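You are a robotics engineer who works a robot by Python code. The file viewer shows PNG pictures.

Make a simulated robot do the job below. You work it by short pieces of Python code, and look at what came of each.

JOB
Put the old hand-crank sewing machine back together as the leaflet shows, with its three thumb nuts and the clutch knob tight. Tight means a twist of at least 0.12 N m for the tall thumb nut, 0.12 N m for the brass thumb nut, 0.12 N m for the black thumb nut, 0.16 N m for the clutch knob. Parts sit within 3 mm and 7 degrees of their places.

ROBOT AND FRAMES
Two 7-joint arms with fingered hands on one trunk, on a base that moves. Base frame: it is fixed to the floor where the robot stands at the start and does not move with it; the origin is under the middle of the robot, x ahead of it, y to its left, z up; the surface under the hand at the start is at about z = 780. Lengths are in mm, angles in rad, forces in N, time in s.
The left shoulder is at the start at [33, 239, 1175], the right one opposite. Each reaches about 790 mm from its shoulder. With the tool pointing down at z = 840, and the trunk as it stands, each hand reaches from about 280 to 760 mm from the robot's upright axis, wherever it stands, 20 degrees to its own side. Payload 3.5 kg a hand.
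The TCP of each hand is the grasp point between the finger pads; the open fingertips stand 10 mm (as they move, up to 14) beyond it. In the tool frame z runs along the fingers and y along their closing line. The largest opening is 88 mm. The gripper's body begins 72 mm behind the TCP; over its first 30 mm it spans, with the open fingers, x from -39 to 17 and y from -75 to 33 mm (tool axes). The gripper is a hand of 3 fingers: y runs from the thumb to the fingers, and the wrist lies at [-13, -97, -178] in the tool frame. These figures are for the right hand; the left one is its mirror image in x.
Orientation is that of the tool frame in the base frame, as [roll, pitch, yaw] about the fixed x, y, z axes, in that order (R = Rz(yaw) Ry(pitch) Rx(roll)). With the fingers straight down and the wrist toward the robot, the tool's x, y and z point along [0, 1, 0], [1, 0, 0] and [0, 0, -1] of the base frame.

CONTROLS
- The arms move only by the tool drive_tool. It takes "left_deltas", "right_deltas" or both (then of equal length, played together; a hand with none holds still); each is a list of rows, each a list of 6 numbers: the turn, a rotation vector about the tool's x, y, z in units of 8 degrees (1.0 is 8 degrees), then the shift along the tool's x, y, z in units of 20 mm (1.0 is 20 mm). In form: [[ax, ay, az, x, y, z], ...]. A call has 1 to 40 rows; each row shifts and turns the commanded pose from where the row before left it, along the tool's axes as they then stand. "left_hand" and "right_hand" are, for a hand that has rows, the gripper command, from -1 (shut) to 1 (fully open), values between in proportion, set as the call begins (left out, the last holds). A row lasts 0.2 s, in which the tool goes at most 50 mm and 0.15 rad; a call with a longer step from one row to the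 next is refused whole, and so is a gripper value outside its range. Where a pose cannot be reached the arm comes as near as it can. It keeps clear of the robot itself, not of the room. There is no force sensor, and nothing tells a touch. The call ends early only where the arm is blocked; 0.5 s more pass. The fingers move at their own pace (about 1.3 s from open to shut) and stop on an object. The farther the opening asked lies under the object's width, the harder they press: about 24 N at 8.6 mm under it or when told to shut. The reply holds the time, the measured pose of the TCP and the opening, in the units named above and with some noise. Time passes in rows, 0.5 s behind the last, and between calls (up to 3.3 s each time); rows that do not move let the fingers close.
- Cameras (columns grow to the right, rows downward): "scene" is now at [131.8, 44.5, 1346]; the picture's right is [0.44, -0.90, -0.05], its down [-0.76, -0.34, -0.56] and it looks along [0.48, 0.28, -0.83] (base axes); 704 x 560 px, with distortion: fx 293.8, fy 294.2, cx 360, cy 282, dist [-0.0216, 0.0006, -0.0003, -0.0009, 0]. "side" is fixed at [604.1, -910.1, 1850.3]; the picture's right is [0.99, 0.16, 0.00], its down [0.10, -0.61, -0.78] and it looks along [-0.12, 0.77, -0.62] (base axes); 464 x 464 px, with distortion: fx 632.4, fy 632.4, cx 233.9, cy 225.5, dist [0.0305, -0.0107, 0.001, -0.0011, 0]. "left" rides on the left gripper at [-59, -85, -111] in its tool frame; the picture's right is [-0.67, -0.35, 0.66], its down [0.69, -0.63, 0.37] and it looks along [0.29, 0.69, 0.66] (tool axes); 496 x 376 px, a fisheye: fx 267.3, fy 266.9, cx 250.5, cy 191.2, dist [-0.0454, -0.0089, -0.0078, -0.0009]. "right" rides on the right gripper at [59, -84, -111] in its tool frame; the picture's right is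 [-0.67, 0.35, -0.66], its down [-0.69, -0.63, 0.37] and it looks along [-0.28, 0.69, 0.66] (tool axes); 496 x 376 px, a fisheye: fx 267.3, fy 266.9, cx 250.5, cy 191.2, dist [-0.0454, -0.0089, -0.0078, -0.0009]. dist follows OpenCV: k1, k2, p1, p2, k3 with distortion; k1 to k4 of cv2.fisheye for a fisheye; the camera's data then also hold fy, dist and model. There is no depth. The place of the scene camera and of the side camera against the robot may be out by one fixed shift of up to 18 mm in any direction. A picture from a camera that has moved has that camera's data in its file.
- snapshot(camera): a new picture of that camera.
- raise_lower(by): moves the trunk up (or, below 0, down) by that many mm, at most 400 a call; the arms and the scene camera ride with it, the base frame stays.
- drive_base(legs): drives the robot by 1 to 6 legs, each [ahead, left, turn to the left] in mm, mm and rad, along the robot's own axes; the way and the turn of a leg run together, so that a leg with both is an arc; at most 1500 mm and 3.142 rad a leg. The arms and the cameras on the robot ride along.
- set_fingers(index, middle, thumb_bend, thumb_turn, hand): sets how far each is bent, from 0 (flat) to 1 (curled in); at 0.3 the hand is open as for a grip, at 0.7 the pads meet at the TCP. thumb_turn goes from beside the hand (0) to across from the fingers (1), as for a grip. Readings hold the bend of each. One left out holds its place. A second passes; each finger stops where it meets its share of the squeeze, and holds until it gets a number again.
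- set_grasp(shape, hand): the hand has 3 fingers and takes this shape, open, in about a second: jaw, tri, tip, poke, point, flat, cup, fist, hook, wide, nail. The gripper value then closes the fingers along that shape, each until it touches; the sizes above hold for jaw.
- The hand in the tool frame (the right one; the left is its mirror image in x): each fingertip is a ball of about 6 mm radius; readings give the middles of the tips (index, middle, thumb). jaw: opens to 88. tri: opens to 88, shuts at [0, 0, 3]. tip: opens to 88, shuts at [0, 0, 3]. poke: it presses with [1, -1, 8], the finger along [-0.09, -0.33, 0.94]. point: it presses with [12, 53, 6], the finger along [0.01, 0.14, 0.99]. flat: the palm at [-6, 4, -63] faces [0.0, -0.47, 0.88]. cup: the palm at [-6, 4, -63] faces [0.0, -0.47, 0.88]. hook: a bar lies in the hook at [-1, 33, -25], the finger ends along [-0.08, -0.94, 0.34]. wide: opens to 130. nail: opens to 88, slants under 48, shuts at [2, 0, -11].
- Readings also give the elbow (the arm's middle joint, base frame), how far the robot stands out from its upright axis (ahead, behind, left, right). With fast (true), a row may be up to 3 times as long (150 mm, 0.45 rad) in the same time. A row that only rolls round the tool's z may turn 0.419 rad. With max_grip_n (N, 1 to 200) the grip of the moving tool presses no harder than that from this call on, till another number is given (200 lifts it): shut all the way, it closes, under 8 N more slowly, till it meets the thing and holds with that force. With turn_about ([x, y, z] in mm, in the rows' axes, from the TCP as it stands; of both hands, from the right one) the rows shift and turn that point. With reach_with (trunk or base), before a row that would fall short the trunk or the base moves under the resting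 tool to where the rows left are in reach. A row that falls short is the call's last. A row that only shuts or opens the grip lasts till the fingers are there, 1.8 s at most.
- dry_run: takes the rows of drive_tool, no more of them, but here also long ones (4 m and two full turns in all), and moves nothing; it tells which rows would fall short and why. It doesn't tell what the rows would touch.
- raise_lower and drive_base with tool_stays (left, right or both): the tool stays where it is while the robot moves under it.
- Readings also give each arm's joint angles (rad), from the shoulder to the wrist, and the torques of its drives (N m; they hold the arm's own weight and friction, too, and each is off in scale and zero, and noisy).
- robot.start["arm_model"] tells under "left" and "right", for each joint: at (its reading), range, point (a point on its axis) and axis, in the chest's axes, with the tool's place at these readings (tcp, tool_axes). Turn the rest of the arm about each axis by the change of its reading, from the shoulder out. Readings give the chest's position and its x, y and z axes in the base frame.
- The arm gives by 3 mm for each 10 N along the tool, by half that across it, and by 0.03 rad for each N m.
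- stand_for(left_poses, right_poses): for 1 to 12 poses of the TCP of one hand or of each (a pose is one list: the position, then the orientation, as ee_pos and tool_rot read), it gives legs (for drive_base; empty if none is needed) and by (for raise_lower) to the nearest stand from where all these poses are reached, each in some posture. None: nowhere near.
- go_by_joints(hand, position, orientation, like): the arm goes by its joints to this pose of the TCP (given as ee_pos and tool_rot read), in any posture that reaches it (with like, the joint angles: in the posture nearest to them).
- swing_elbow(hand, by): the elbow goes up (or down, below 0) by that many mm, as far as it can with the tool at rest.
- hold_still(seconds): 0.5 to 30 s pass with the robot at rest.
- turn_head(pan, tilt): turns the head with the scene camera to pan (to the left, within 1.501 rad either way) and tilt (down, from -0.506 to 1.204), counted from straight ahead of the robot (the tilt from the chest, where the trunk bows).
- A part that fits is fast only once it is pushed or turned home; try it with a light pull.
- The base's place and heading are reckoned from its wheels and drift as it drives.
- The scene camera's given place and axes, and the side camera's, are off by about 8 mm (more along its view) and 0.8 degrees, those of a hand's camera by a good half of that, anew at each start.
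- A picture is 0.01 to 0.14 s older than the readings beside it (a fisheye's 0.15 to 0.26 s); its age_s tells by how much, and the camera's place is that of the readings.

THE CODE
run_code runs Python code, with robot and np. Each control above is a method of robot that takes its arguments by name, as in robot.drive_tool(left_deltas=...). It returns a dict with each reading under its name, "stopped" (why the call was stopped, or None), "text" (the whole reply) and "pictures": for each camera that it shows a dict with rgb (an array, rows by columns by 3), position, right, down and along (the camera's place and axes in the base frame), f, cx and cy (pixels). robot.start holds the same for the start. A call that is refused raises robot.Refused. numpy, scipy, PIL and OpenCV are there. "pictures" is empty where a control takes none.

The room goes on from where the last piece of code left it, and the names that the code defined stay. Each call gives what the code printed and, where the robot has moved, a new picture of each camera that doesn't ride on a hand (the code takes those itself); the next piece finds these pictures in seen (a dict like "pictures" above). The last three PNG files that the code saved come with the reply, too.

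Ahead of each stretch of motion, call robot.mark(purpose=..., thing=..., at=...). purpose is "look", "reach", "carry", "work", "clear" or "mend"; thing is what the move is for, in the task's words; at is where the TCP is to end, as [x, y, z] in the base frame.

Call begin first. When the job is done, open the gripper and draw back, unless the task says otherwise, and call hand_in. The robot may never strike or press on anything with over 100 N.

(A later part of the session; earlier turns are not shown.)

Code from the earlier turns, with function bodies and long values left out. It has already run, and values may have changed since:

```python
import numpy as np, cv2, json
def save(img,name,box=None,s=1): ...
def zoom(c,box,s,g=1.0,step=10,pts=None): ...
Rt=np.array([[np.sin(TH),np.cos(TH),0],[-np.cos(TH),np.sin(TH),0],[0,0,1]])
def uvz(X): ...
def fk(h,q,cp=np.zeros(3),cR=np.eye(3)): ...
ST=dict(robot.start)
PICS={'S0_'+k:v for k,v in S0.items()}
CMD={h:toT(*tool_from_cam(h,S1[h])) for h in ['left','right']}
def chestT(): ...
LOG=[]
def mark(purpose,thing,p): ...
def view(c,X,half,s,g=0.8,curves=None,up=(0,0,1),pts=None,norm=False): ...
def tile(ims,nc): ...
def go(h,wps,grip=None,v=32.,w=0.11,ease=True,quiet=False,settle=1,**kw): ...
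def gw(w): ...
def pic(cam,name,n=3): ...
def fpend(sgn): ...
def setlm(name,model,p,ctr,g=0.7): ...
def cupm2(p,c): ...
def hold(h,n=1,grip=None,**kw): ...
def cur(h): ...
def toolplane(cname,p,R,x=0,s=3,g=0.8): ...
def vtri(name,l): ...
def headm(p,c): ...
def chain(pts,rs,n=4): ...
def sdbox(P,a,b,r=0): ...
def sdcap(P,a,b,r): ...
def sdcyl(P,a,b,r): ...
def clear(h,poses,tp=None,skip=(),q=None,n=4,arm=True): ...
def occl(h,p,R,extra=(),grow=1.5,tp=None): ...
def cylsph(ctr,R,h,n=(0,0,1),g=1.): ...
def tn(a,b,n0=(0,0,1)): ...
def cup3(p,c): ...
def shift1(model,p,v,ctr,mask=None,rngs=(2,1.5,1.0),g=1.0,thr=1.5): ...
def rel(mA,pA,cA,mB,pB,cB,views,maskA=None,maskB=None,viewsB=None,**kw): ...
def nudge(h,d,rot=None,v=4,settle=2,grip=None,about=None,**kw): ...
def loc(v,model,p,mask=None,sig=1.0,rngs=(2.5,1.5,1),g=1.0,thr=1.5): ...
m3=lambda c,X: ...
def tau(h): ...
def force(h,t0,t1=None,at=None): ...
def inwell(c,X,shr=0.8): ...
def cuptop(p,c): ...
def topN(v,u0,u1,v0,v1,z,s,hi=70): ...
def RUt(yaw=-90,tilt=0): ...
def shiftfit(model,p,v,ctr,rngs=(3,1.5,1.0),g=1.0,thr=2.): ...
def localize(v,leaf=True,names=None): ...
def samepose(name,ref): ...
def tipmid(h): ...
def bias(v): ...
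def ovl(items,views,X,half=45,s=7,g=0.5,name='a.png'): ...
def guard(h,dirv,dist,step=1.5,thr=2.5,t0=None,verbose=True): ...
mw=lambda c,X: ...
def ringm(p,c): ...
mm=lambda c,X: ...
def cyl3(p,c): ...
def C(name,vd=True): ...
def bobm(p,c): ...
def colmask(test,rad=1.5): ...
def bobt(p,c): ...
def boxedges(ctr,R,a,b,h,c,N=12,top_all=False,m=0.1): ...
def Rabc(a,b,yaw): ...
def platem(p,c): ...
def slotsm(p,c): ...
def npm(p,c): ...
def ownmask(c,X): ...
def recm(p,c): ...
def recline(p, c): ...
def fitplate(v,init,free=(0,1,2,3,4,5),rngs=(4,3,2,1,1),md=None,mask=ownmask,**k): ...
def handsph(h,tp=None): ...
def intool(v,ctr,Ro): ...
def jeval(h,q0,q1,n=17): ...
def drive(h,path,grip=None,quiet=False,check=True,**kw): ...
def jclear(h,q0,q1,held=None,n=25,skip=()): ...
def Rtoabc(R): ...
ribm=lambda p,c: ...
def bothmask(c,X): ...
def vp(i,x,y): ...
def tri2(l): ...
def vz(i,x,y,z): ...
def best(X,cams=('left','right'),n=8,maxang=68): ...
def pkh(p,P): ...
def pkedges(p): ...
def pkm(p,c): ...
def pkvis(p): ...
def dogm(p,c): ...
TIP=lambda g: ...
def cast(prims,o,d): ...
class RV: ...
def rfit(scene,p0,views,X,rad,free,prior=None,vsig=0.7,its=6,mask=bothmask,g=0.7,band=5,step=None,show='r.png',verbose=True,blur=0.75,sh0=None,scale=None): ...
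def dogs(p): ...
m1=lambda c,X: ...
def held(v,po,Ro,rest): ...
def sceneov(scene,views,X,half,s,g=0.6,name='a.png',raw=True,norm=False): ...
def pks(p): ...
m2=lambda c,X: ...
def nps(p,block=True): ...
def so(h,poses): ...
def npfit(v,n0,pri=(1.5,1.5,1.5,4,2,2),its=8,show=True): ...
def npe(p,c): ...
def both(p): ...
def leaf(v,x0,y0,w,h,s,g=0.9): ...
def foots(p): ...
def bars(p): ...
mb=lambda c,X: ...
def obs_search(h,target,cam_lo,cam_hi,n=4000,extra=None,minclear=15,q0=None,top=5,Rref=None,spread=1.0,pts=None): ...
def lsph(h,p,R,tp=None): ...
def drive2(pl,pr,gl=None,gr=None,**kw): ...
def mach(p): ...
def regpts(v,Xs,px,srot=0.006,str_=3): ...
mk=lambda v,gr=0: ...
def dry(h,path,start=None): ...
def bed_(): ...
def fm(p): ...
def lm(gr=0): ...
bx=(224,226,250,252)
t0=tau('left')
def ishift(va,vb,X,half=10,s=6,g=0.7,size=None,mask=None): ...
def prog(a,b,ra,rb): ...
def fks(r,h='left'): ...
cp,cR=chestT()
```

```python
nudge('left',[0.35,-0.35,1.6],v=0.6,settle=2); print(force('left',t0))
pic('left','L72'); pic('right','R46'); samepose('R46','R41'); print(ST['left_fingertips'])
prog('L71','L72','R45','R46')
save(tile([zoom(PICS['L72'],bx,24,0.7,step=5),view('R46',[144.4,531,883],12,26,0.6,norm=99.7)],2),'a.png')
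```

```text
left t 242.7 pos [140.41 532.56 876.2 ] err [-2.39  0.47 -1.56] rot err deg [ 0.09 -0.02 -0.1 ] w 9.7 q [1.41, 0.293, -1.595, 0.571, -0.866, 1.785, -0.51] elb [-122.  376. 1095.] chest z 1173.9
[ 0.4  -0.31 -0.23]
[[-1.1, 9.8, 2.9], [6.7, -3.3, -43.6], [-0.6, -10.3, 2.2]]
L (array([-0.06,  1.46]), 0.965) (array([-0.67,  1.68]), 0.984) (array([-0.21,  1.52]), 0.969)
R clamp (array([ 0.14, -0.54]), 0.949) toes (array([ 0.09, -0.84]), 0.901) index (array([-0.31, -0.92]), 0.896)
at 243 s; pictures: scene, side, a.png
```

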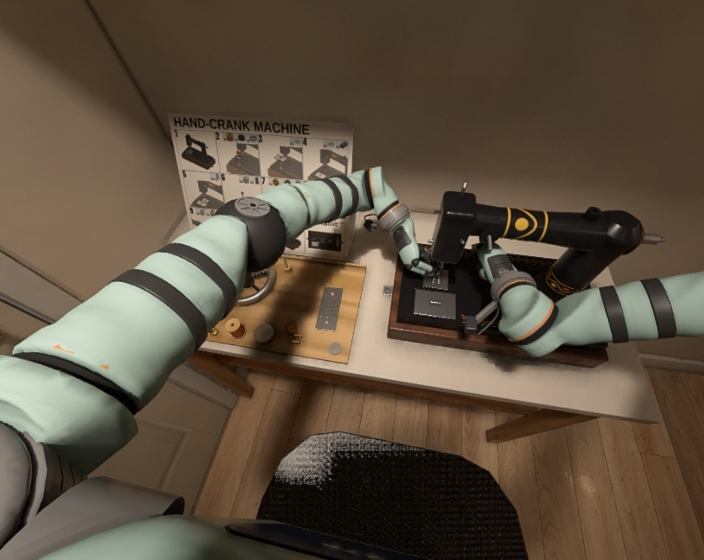

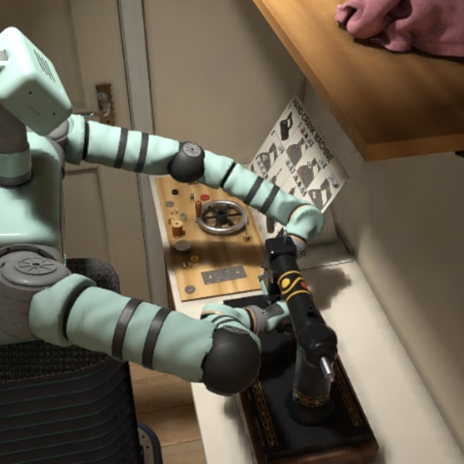

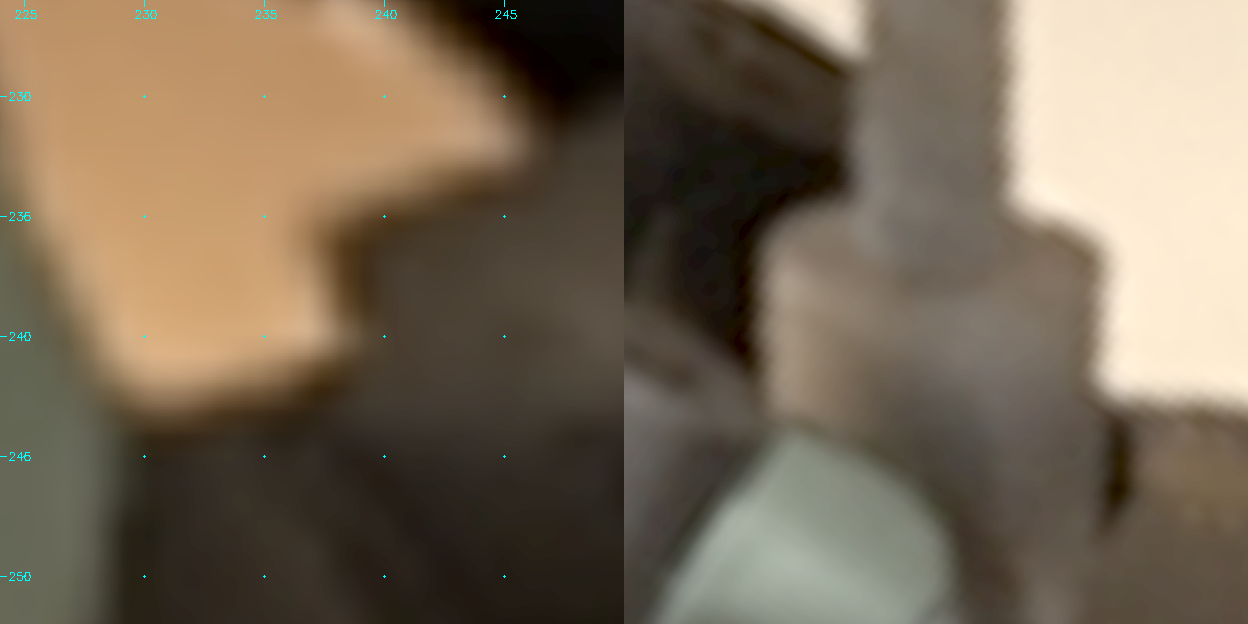

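```python
nudge('left',[0.1,-0.3,3.5],v=0.9,settle=2); print(force('left',t0))
pic('left','L73'); pic('right','R47'); samepose('R47','R41'); print(ST['left_fingertips'])
save(tile([zoom(PICS['L73'],(224,205,285,266),10,0.7,step=10),view('R47',[144.4,526,878],22,14,0.6,norm=99.7)],2),'a.png')
```

```text
left t 244.0 pos [141.98 533.04 878.9 ] err [-0.92  1.25 -2.36] rot err deg [ 0.09 -0.02 -0.1 ] w 9.7 q [1.415, 0.3, -1.593, 0.585, -0.864, 1.78, -0.501] elb [-124.  376. 1097.] chest z 1173.9
[ 0.44 -0.79 -0.62]
[[-1.1, 9.8, 2.9], [6.7, -3.3, -43.6], [-0.6, -10.3, 2.2]]
at 244 s; pictures: scene, side, a.png
```

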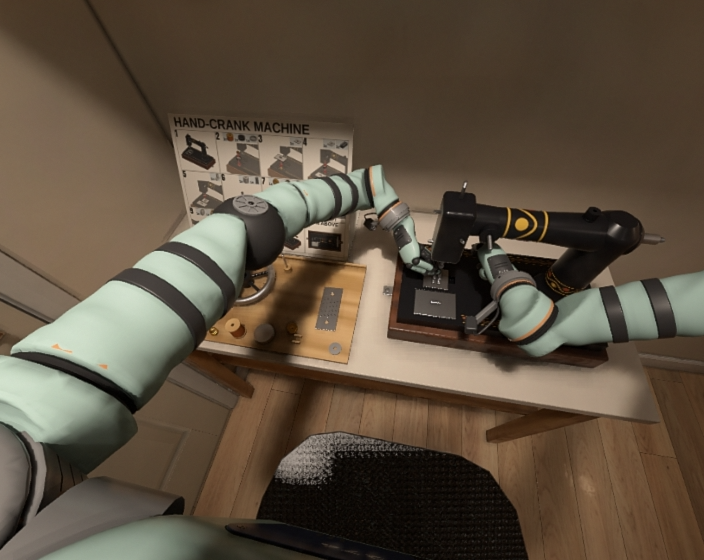

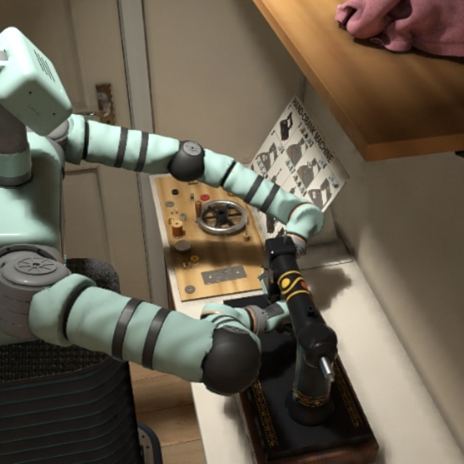

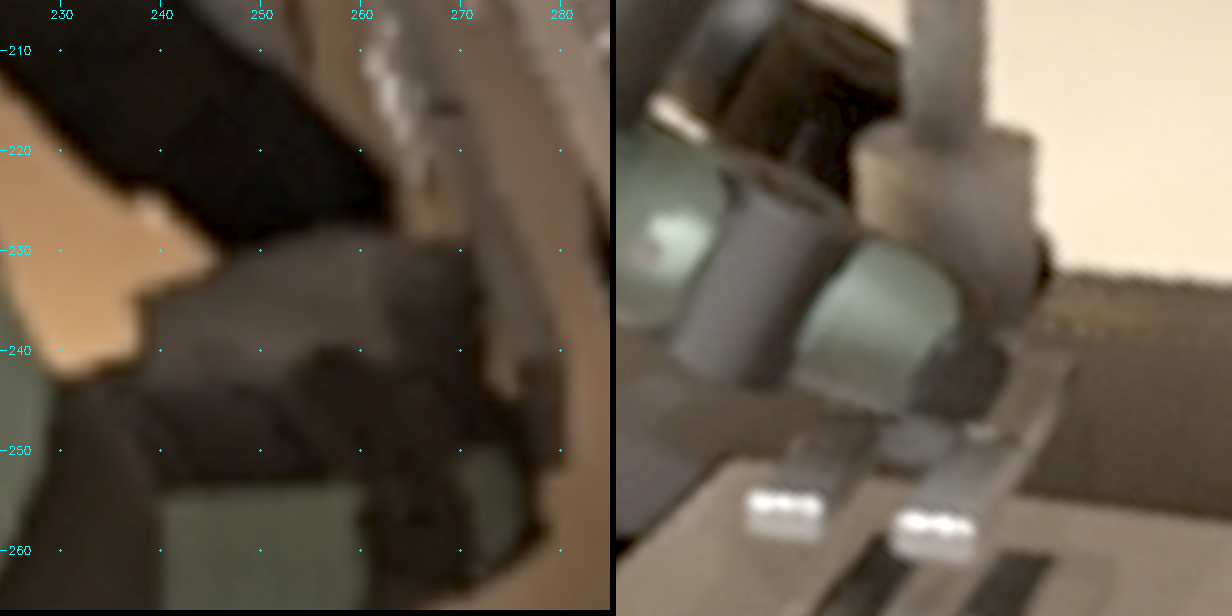

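```python
nudge('left',[0,0,2.5],v=1.3,settle=1,max_grip_n=10,grip=-1); print(force('left',t0),ST['left_fingertips'])
hit=guard('left',[0,0,1],6,step=1.5,thr=4.5,t0=t0)
pic('left','L74'); pic('right','R48'); samepose('R48','R41'); print(ST['left_fingertips'],hit)
save(tile([zoom(PICS['L74'],(224,205,285,266),10,0.7,step=10),view('R48',[144.4,526,884],22,14,0.6,norm=99.7)],2),'a.png')
def ffit(v,z,show='r.png'):
    g=rfit(fm,[144.46,530.88,z,0,0,-179.],[v],[144.4,524,880],34,[2,3,5],prior=[1,1,3,1.5,1,5],vsig=.5,blur=0.6,g=0.65,mask=lm(0.5),its=7,band=3.5,step=[.35]*3+[1.2]*3,scale=10,sh0=[[-.3,1.1,-.1]],show=show); print('top z',g[2]+22); return g
g4=ffit('R48',872)
```

```text
left t 244.9 pos [143.32 533.19 882.2 ] err [ 0.41  1.39 -1.56] rot err deg [ 0.09 -0.02 -0.1 ] w 9.6 q [1.419, 0.312, -1.59, 0.609, -0.859, 1.765, -0.485] elb [-128.  374. 1102.] chest z 1173.4
[-0.11  0.08 -0.44] [[-1.2, 8.8, 2.8], [7.8, -3.3, -48.1], [-0.6, -8.9, 1.8]]
  s 1.5 cmd [142.9  531.8  885.26] err [-0.72  0.73 -3.71] F [ 1.01 -1.19 -3.14]
  s 3.0 cmd [142.9  531.8  886.76] err [-0.71  0.63 -2.31] F [ 0.77 -0.93 -6.66]
[[-1.6, 8.6, 3.5], [7.2, -2.1, -48.7], [-1.4, -10.0, 1.5]] True
rfit [ 144.46  530.88  870.8     2.17    0.   -178.66] 
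  sd [0.07 0.22 0.15] last step 0.12 sig [np.float64(8.1)] sh [[-0.3, 0.9, -0.3]]
top z 892.7972650424425
at 246 s; pictures: scene, side, a.png, r.png
```

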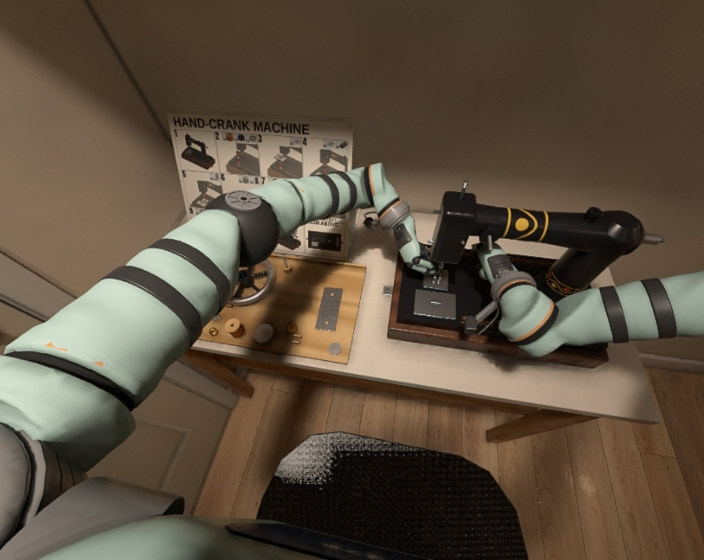

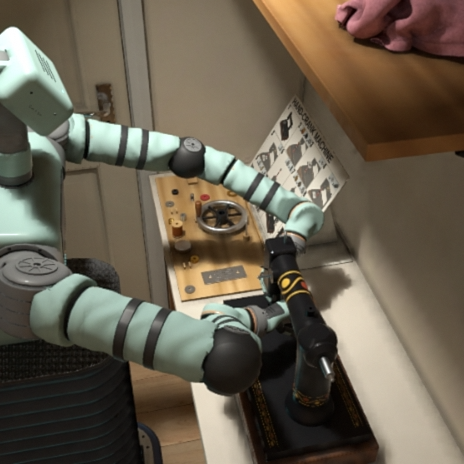

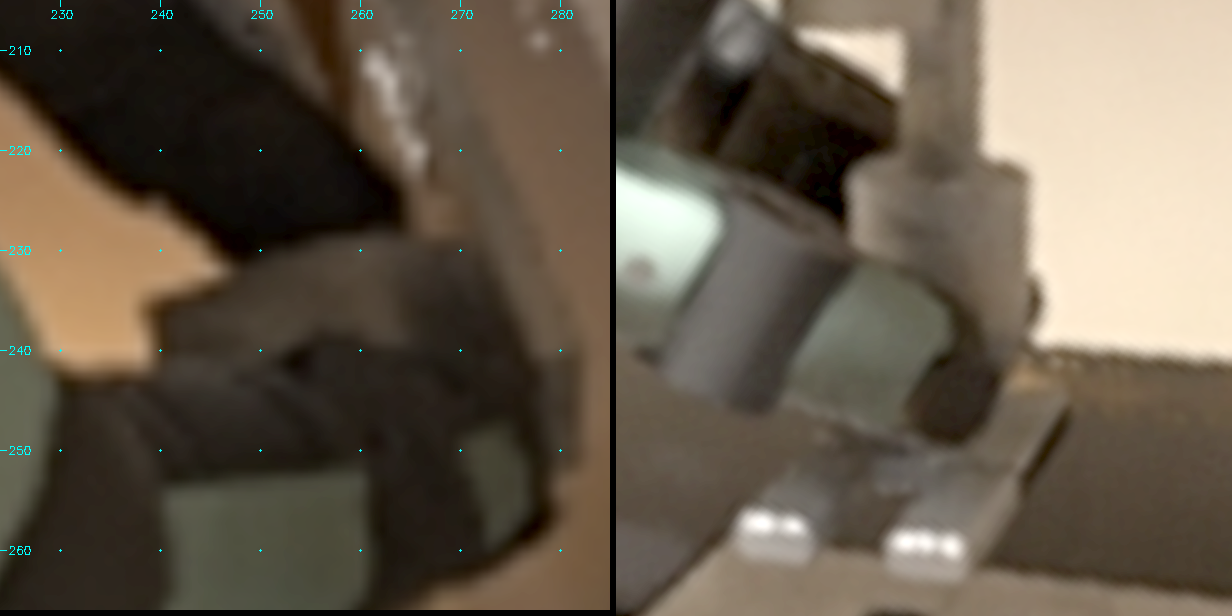

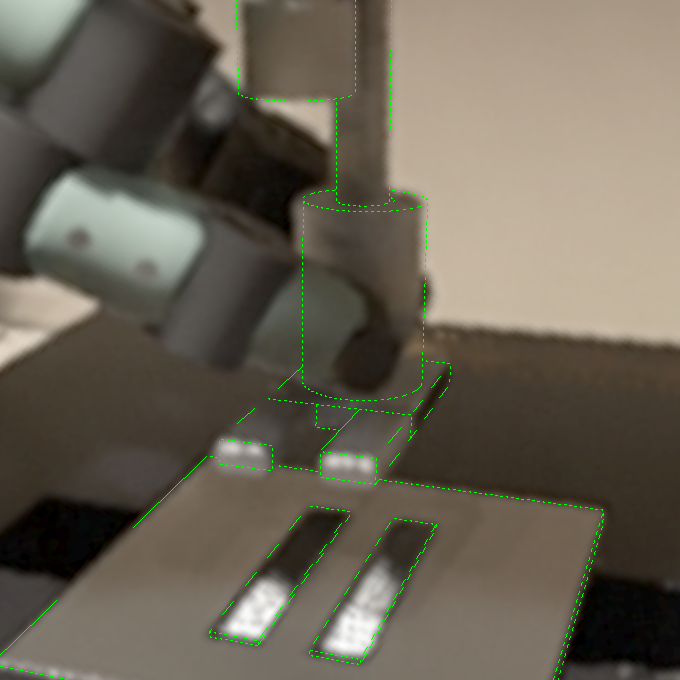

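```python
hold('left',1,grip=-1,max_grip_n=16); print(force('left',t0),ST['left_fingertips'])
hit=guard('left',[0,0,1],4.5,step=1.5,thr=13,t0=t0)
pic('left','L75'); pic('right','R49'); samepose('R49','R41'); print(ST['left_fingertips'],hit)
save(tile([zoom(PICS['L75'],(224,205,285,266),10,0.7,step=10),view('R49',[144.4,526,884],22,14,0.6,norm=99.7)],2),'a.png')
g4=ffit('R49',872)
```

```text
left t 246.6 pos [142.78 531.47 883.2 ] err [-0.12 -0.33 -3.56] rot err deg [-0.01  0.13 -0.02] w 7.8 q [1.421, 0.325, -1.587, 0.634, -0.857, 1.752, -0.469] elb [-128.  378. 1100.] chest z 1173.3
[-0.03 -0.86 -6.47] [[-0.7, 8.0, 2.4], [7.2, -2.1, -48.7], [-2.5, -8.9, 1.8]]
  s 1.5 cmd [142.9  531.8  888.26] err [-0.28  0.34 -4.26] F [  0.11  -1.78 -10.05]
  s 3.0 cmd [142.9  531.8  889.76] err [ 0.72  0.15 -5.17] F [ -0.32  -1.14 -12.73]
  s 4.5 cmd [142.9  531.8  891.26] err [ 0.27  0.52 -4.88] F [ 1.84 -0.14 -9.65]
[[-1.4, 7.8, 3.2], [7.2, -2.1, -48.7], [-3.7, -10.2, 1.5]] False
rfit [ 144.46  530.88  872.     -0.92    0.   -178.24] 
  sd [0.11 0.32 0.15] last step 0.01 sig [np.float64(8.1)] sh [[-0.3, 0.8, -0.0]]
top z 894.0021474043817
at 248 s; pictures: scene, side, a.png, r.png
```

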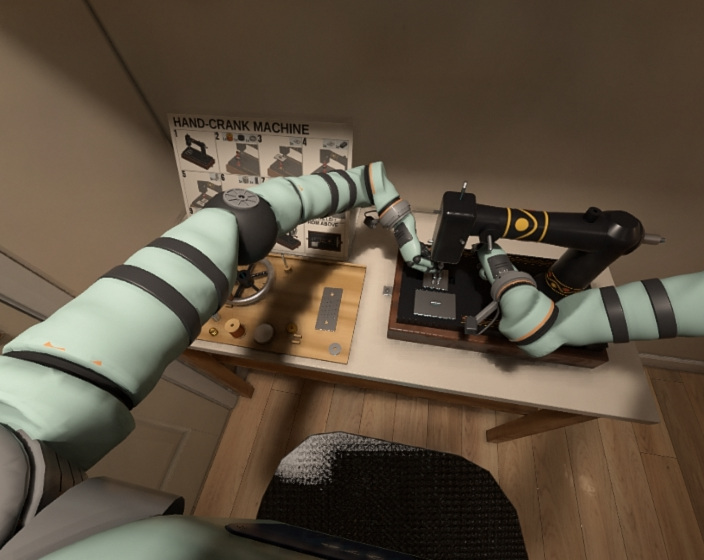

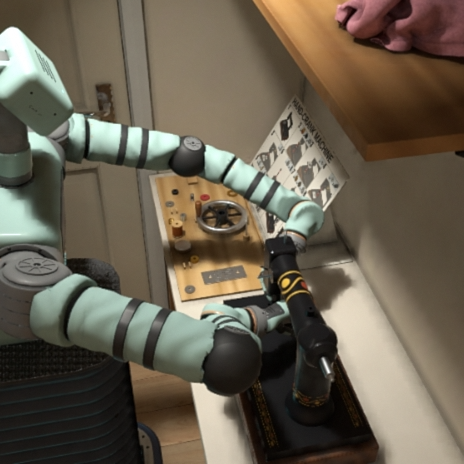

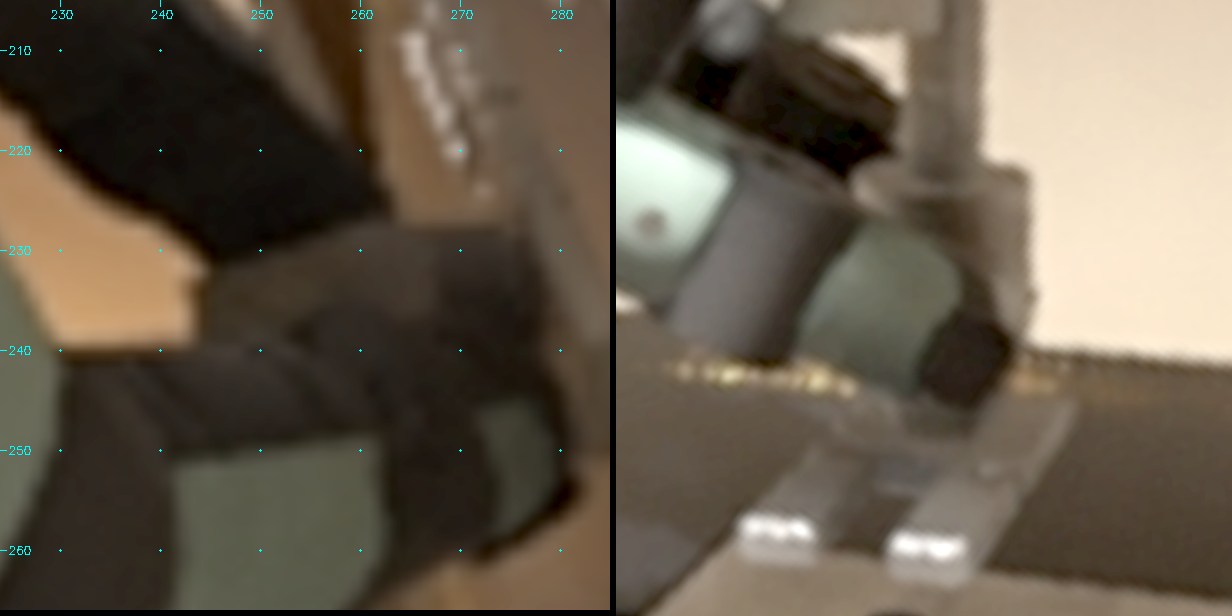

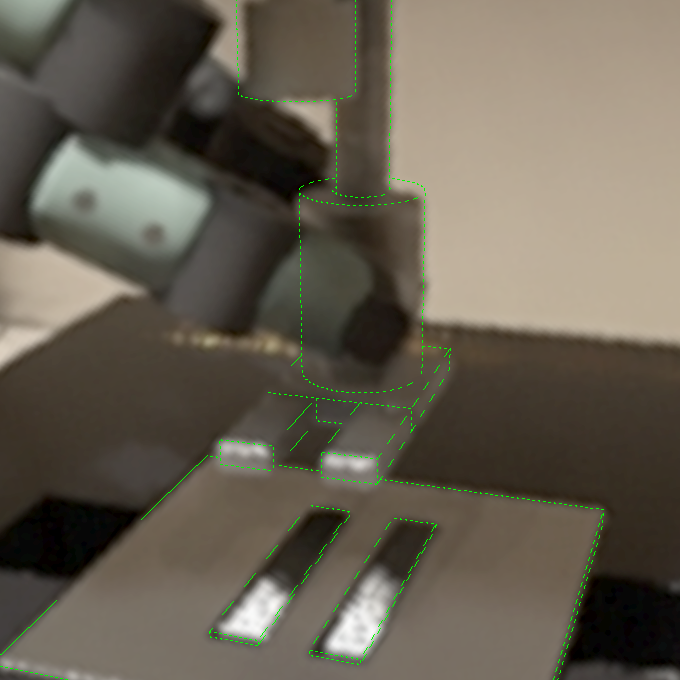

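```python
nudge('left',[0,0,-3],v=1.5,settle=1,max_grip_n=8,grip=-1); print(force('left',t0),ST['left_fingertips'])
hit=guard('left',[0,0,-1],3.6,step=1.2,thr=2.5,t0=t0)
pic('left','L76'); pic('right','R50'); samepose('R50','R41'); print(ST['left_fingertips'],hit)
save(tile([view(v,[144.4,526,884],22,14,0.6,norm=99.7) for v in ('R49','R50')],2),'a.png')
```

```text
left t 249.1 pos [140.11 531.18 888.  ] err [-2.79 -0.61 -0.26] rot err deg [-0.13  0.05 -0.1 ] w 8.7 q [1.424, 0.339, -1.583, 0.654, -0.853, 1.747, -0.461] elb [-132.  377. 1104.] chest z 1174.8
[-3.41 -1.49 -1.18] [[-1.4, 7.8, 3.2], [7.2, -2.1, -48.7], [1.1, -9.8, 2.2]]
  s 1.2 cmd [142.9  531.8  887.06] err [-3.23 -0.06 -1.22] F [-3.84 -1.15  1.15]
  s 2.4 cmd [142.9  531.8  885.86] err [-3.34  0.19 -0.42] F [-2.72 -2.15  2.54]
[[-1.1, 9.7, 3.7], [7.2, -2.1, -48.7], [1.1, -9.8, 2.2]] True
at 250 s; pictures: scene, side, a.png
```

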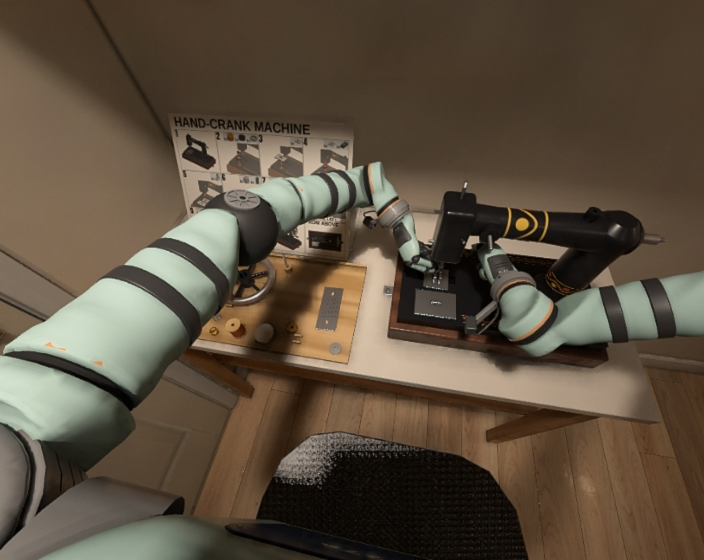

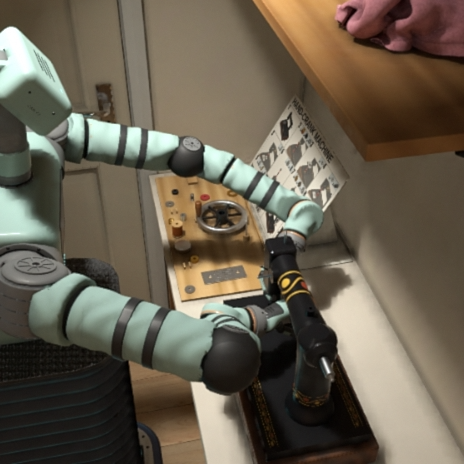

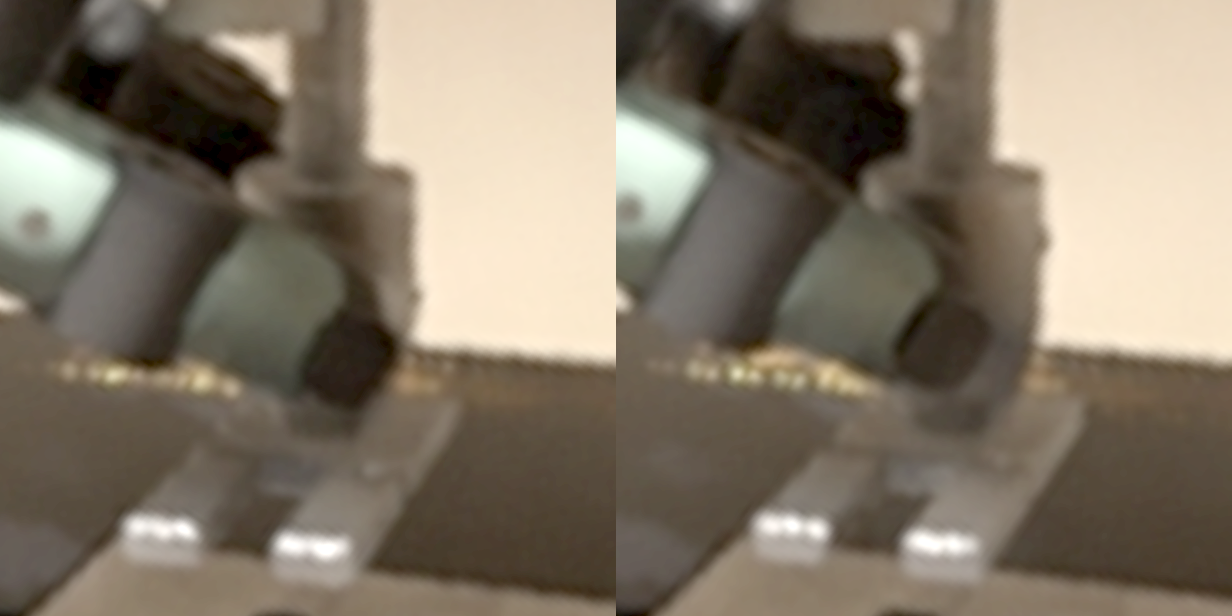

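```python
p,R=CMD['left']; mark('clear','presser foot',p+[-50,-8,6])
go('left',[(p+[-1,0,0.5],None,0.4),(p+[-14,-2,0],None,5),(p+[-50,-8,6],None,12)],grip=gw(22),settle=2,ease=False)
pic('left','L77'); pic('right','R51'); samepose('R51','R41')
g4=ffit('R51',871)
for X,nm,hf in (([-395,421,800],'a.png',22),([-312,385,798],'b.png',20)):
    b=best(X,n=8); print(b)
    save(tile([view(k,X,hf,9,0.7) for _,k,_,_ in b[:8]],4),nm)
```

```text
left t 253.4 pos [ 90.49 522.41 890.4 ] err [-2.41 -1.38 -1.46] rot err deg [-0.02  0.01 -0.07] w 25.0 q [1.398, 0.525, -1.574, 0.874, -0.855, 1.696, -0.445] elb [-186.  372. 1112.] chest z 1173.3
rfit [ 144.46  530.88  870.6     2.19    0.   -178.65] 
  sd [0.06 0.23 0.17] last step 0.06 sig [np.float64(9.9)] sh [[-0.8, 0.4, 0.0]]
top z 892.5977688826403
[(104, 'L31', 51, array([-421.,  414.,  901.])), (105, 'L30', 51, array([-421.,  414.,  901.])), (111, 'L32', 52, array([-424.,  415.,  907.])), (111, 'L33', 52, array([-424.,  415.,  907.])), (125, 'L27', 58, array([-411.,  416.,  924.])), (130, 'L28', 55, array([-407.,  412.,  930.])), (131, 'L29', 55, array([-407.,  412.,  930.])), (132, 'L34', 49, array([-416.,  412.,  930.]))]
[(226, 'L35', 45, array([-226.,  376., 1007.])), (296, 'L1', 67, array([-333.,  488., 1075.])), (334, 'L67', 22, array([ 20., 394., 832.])), (335, 'L65', 22, array([ 21., 392., 836.])), (336, 'L66', 23, array([ 23., 394., 815.])), (509, 'S0_left', 46, array([-286.,  368., 1306.])), (522, 'S1_left', 35, array([-295.,  267., 1307.])), (647, 'R3', 55, array([302., 301., 987.]))]
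at 253 s; pictures: scene, side, r.png, a.png, b.png
```

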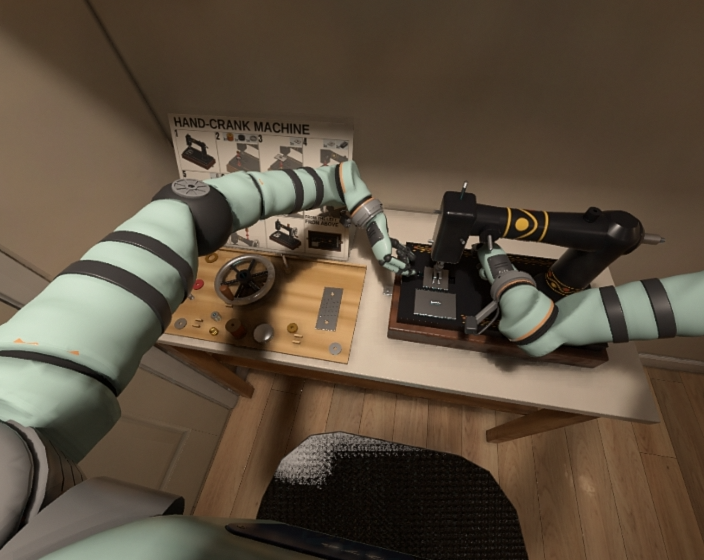

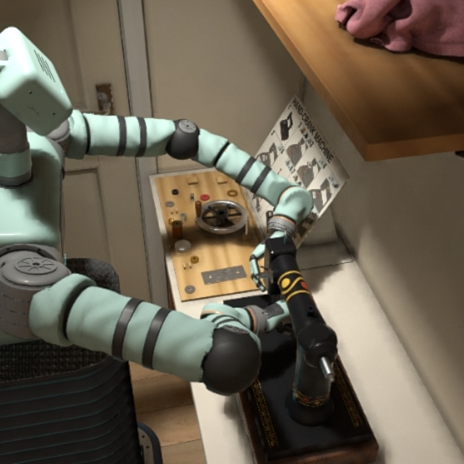

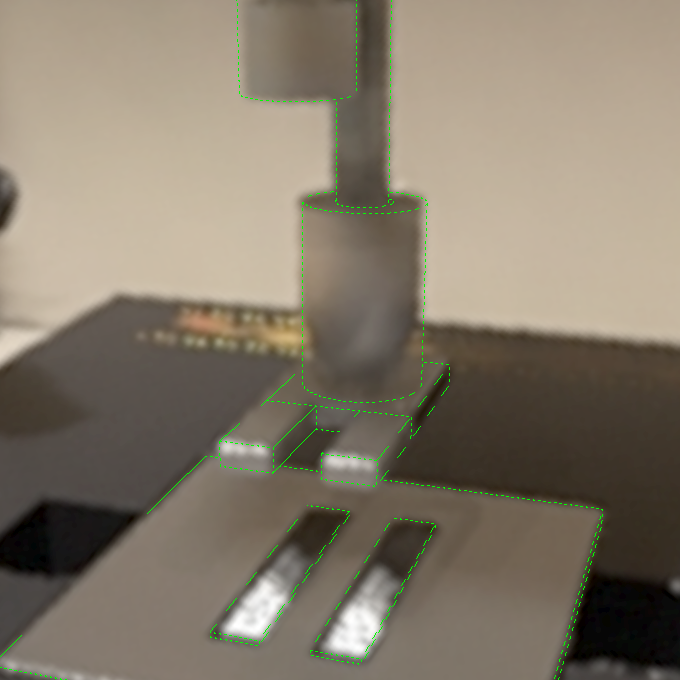

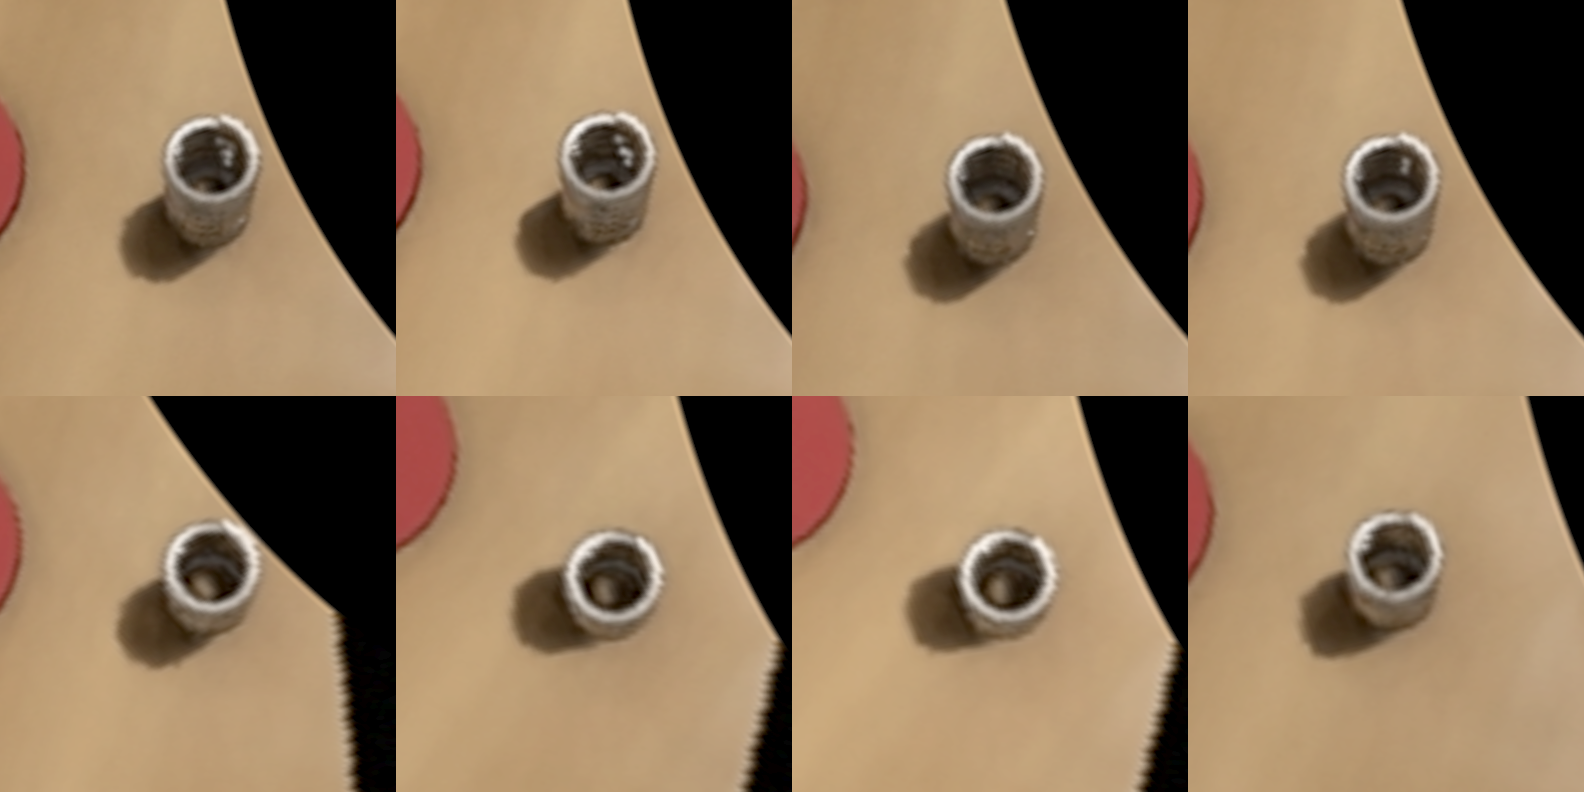

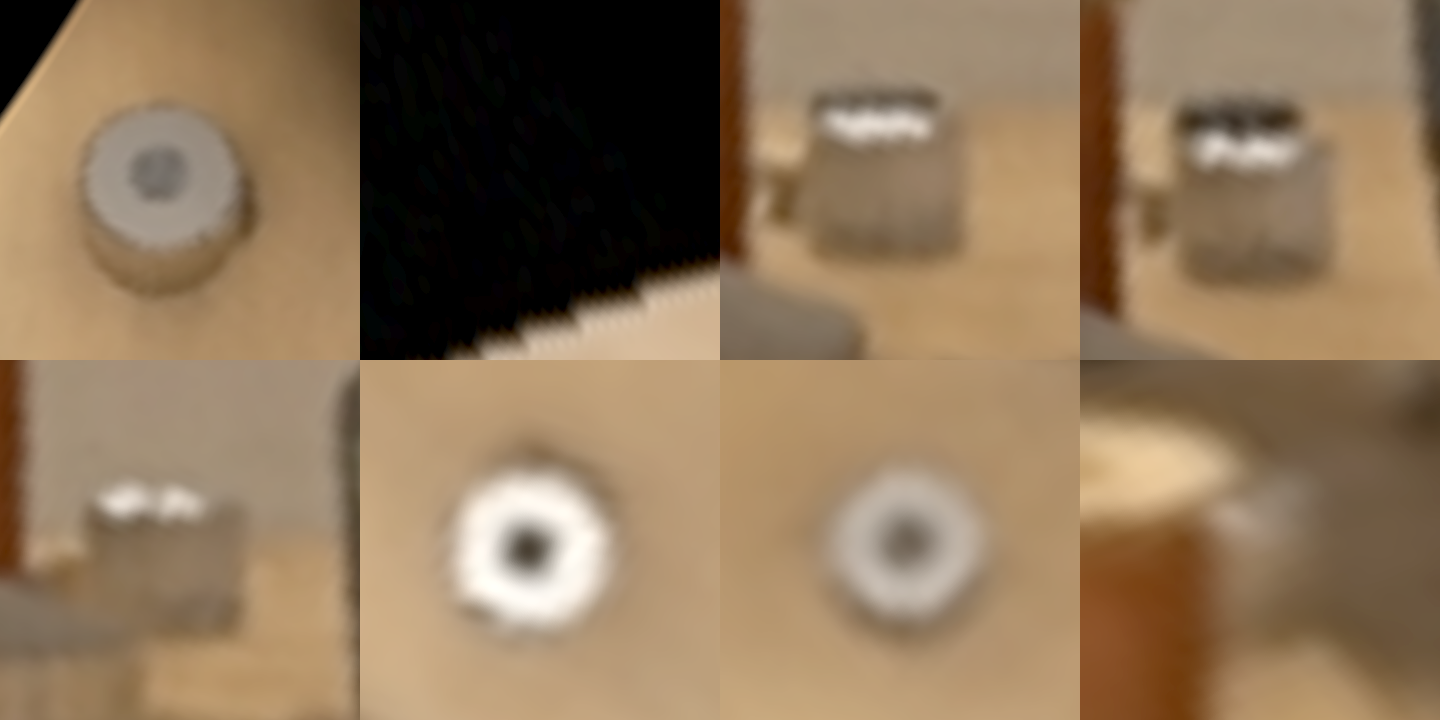

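```python
X=[-395,421,800]
b=best(X,n=40); print([(x[0],x[1]) for x in b])
vs=[x[1] for x in b if x[3][2]<900 or np.hypot(*(x[3][:2]-X[:2]))>60][:8]; print(vs)
save(tile([view(k,X,20,9,0.7) for k in vs],4),'a.png')
X=[145.5,530,1072]
b=best(X,n=60); print([(x[0],x[1]) for x in b])
seenp=[]; vs=[]
for x in b:
    if all(np.linalg.norm(x[3]-s)>25 for s in seenp): seenp.append(x[3]); vs.append(x[1])
print(vs)
save(tile([view(k,X,28,7,0.6) for k in vs[:8]],4),'b.png')
```

```text
[(104, 'L31'), (105, 'L30'), (111, 'L32'), (111, 'L33'), (125, 'L27'), (130, 'L28'), (131, 'L29'), (132, 'L34'), (154, 'L19'), (154, 'L22'), (157, 'L21'), (271, 'L35'), (520, 'S0_left'), (539, 'S1_left'), (731, 'R2'), (731, 'R3'), (731, 'R4'), (731, 'R5'), (731, 'R6'), (731, 'R7'), (731, 'R8'), (731, 'R9'), (731, 'R10'), (731, 'R11'), (731, 'R12'), (731, 'R13'), (731, 'R14'), (731, 'R15'), (731, 'R16'), (731, 'R17'), (731, 'R18'), (731, 'R19'), (731, 'R20'), (731, 'R21'), (731, 'R22'), (731, 'R23'), (731, 'R24'), (731, 'R25'), (731, 'R26'), (731, 'R27')]
['L19', 'L22', 'L21', 'L35', 'S0_left', 'S1_left', 'R2', 'R3']
[(196, 'L46'), (197, 'L44'), (198, 'R41'), (198, 'R42'), (198, 'R43'), (198, 'R44'), (198, 'R45'), (198, 'R46'), (198, 'R47'), (198, 'R48'), (198, 'R49'), (198, 'R50'), (198, 'R51'), (201, 'L40'), (201, 'L41'), (203, 'L42'), (203, 'L43'), (216, 'L37'), (289, 'R1'), (289, 'R4'), (289, 'R5'), (289, 'R6'), (289, 'R7'), (289, 'R8'), (289, 'R9'), (289, 'R10'), (289, 'R11'), (289, 'R12'), (289, 'R13'), (289, 'R14'), (289, 'R15'), (289, 'R16'), (289, 'R17'), (289, 'R18'), (289, 'R19'), (289, 'R20'), (289, 'R21'), (289, 'R22'), (289, 'R23'), (289, 'R24'), (289, 'R25'), (289, 'R26'), (289, 'R27'), (289, 'R28'), (289, 'R29'), (289, 'R30'), (289, 'R31'), (289, 'R32'), (289, 'R33'), (289, 'R34'), (289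, 'R35'), (289, 'R36'), (289, 'R37'), (289, 'R38'), (289, 'R39'), (289, 'R40'), (290, 'R2'), (290, 'R3'), (295, 'S0_right'), (311, 'S1_right')]
['L46', 'L44', 'R41', 'L42', 'L37', 'R1', 'S0_right', 'S1_right']
at 253 s; pictures: a.png, b.png
```

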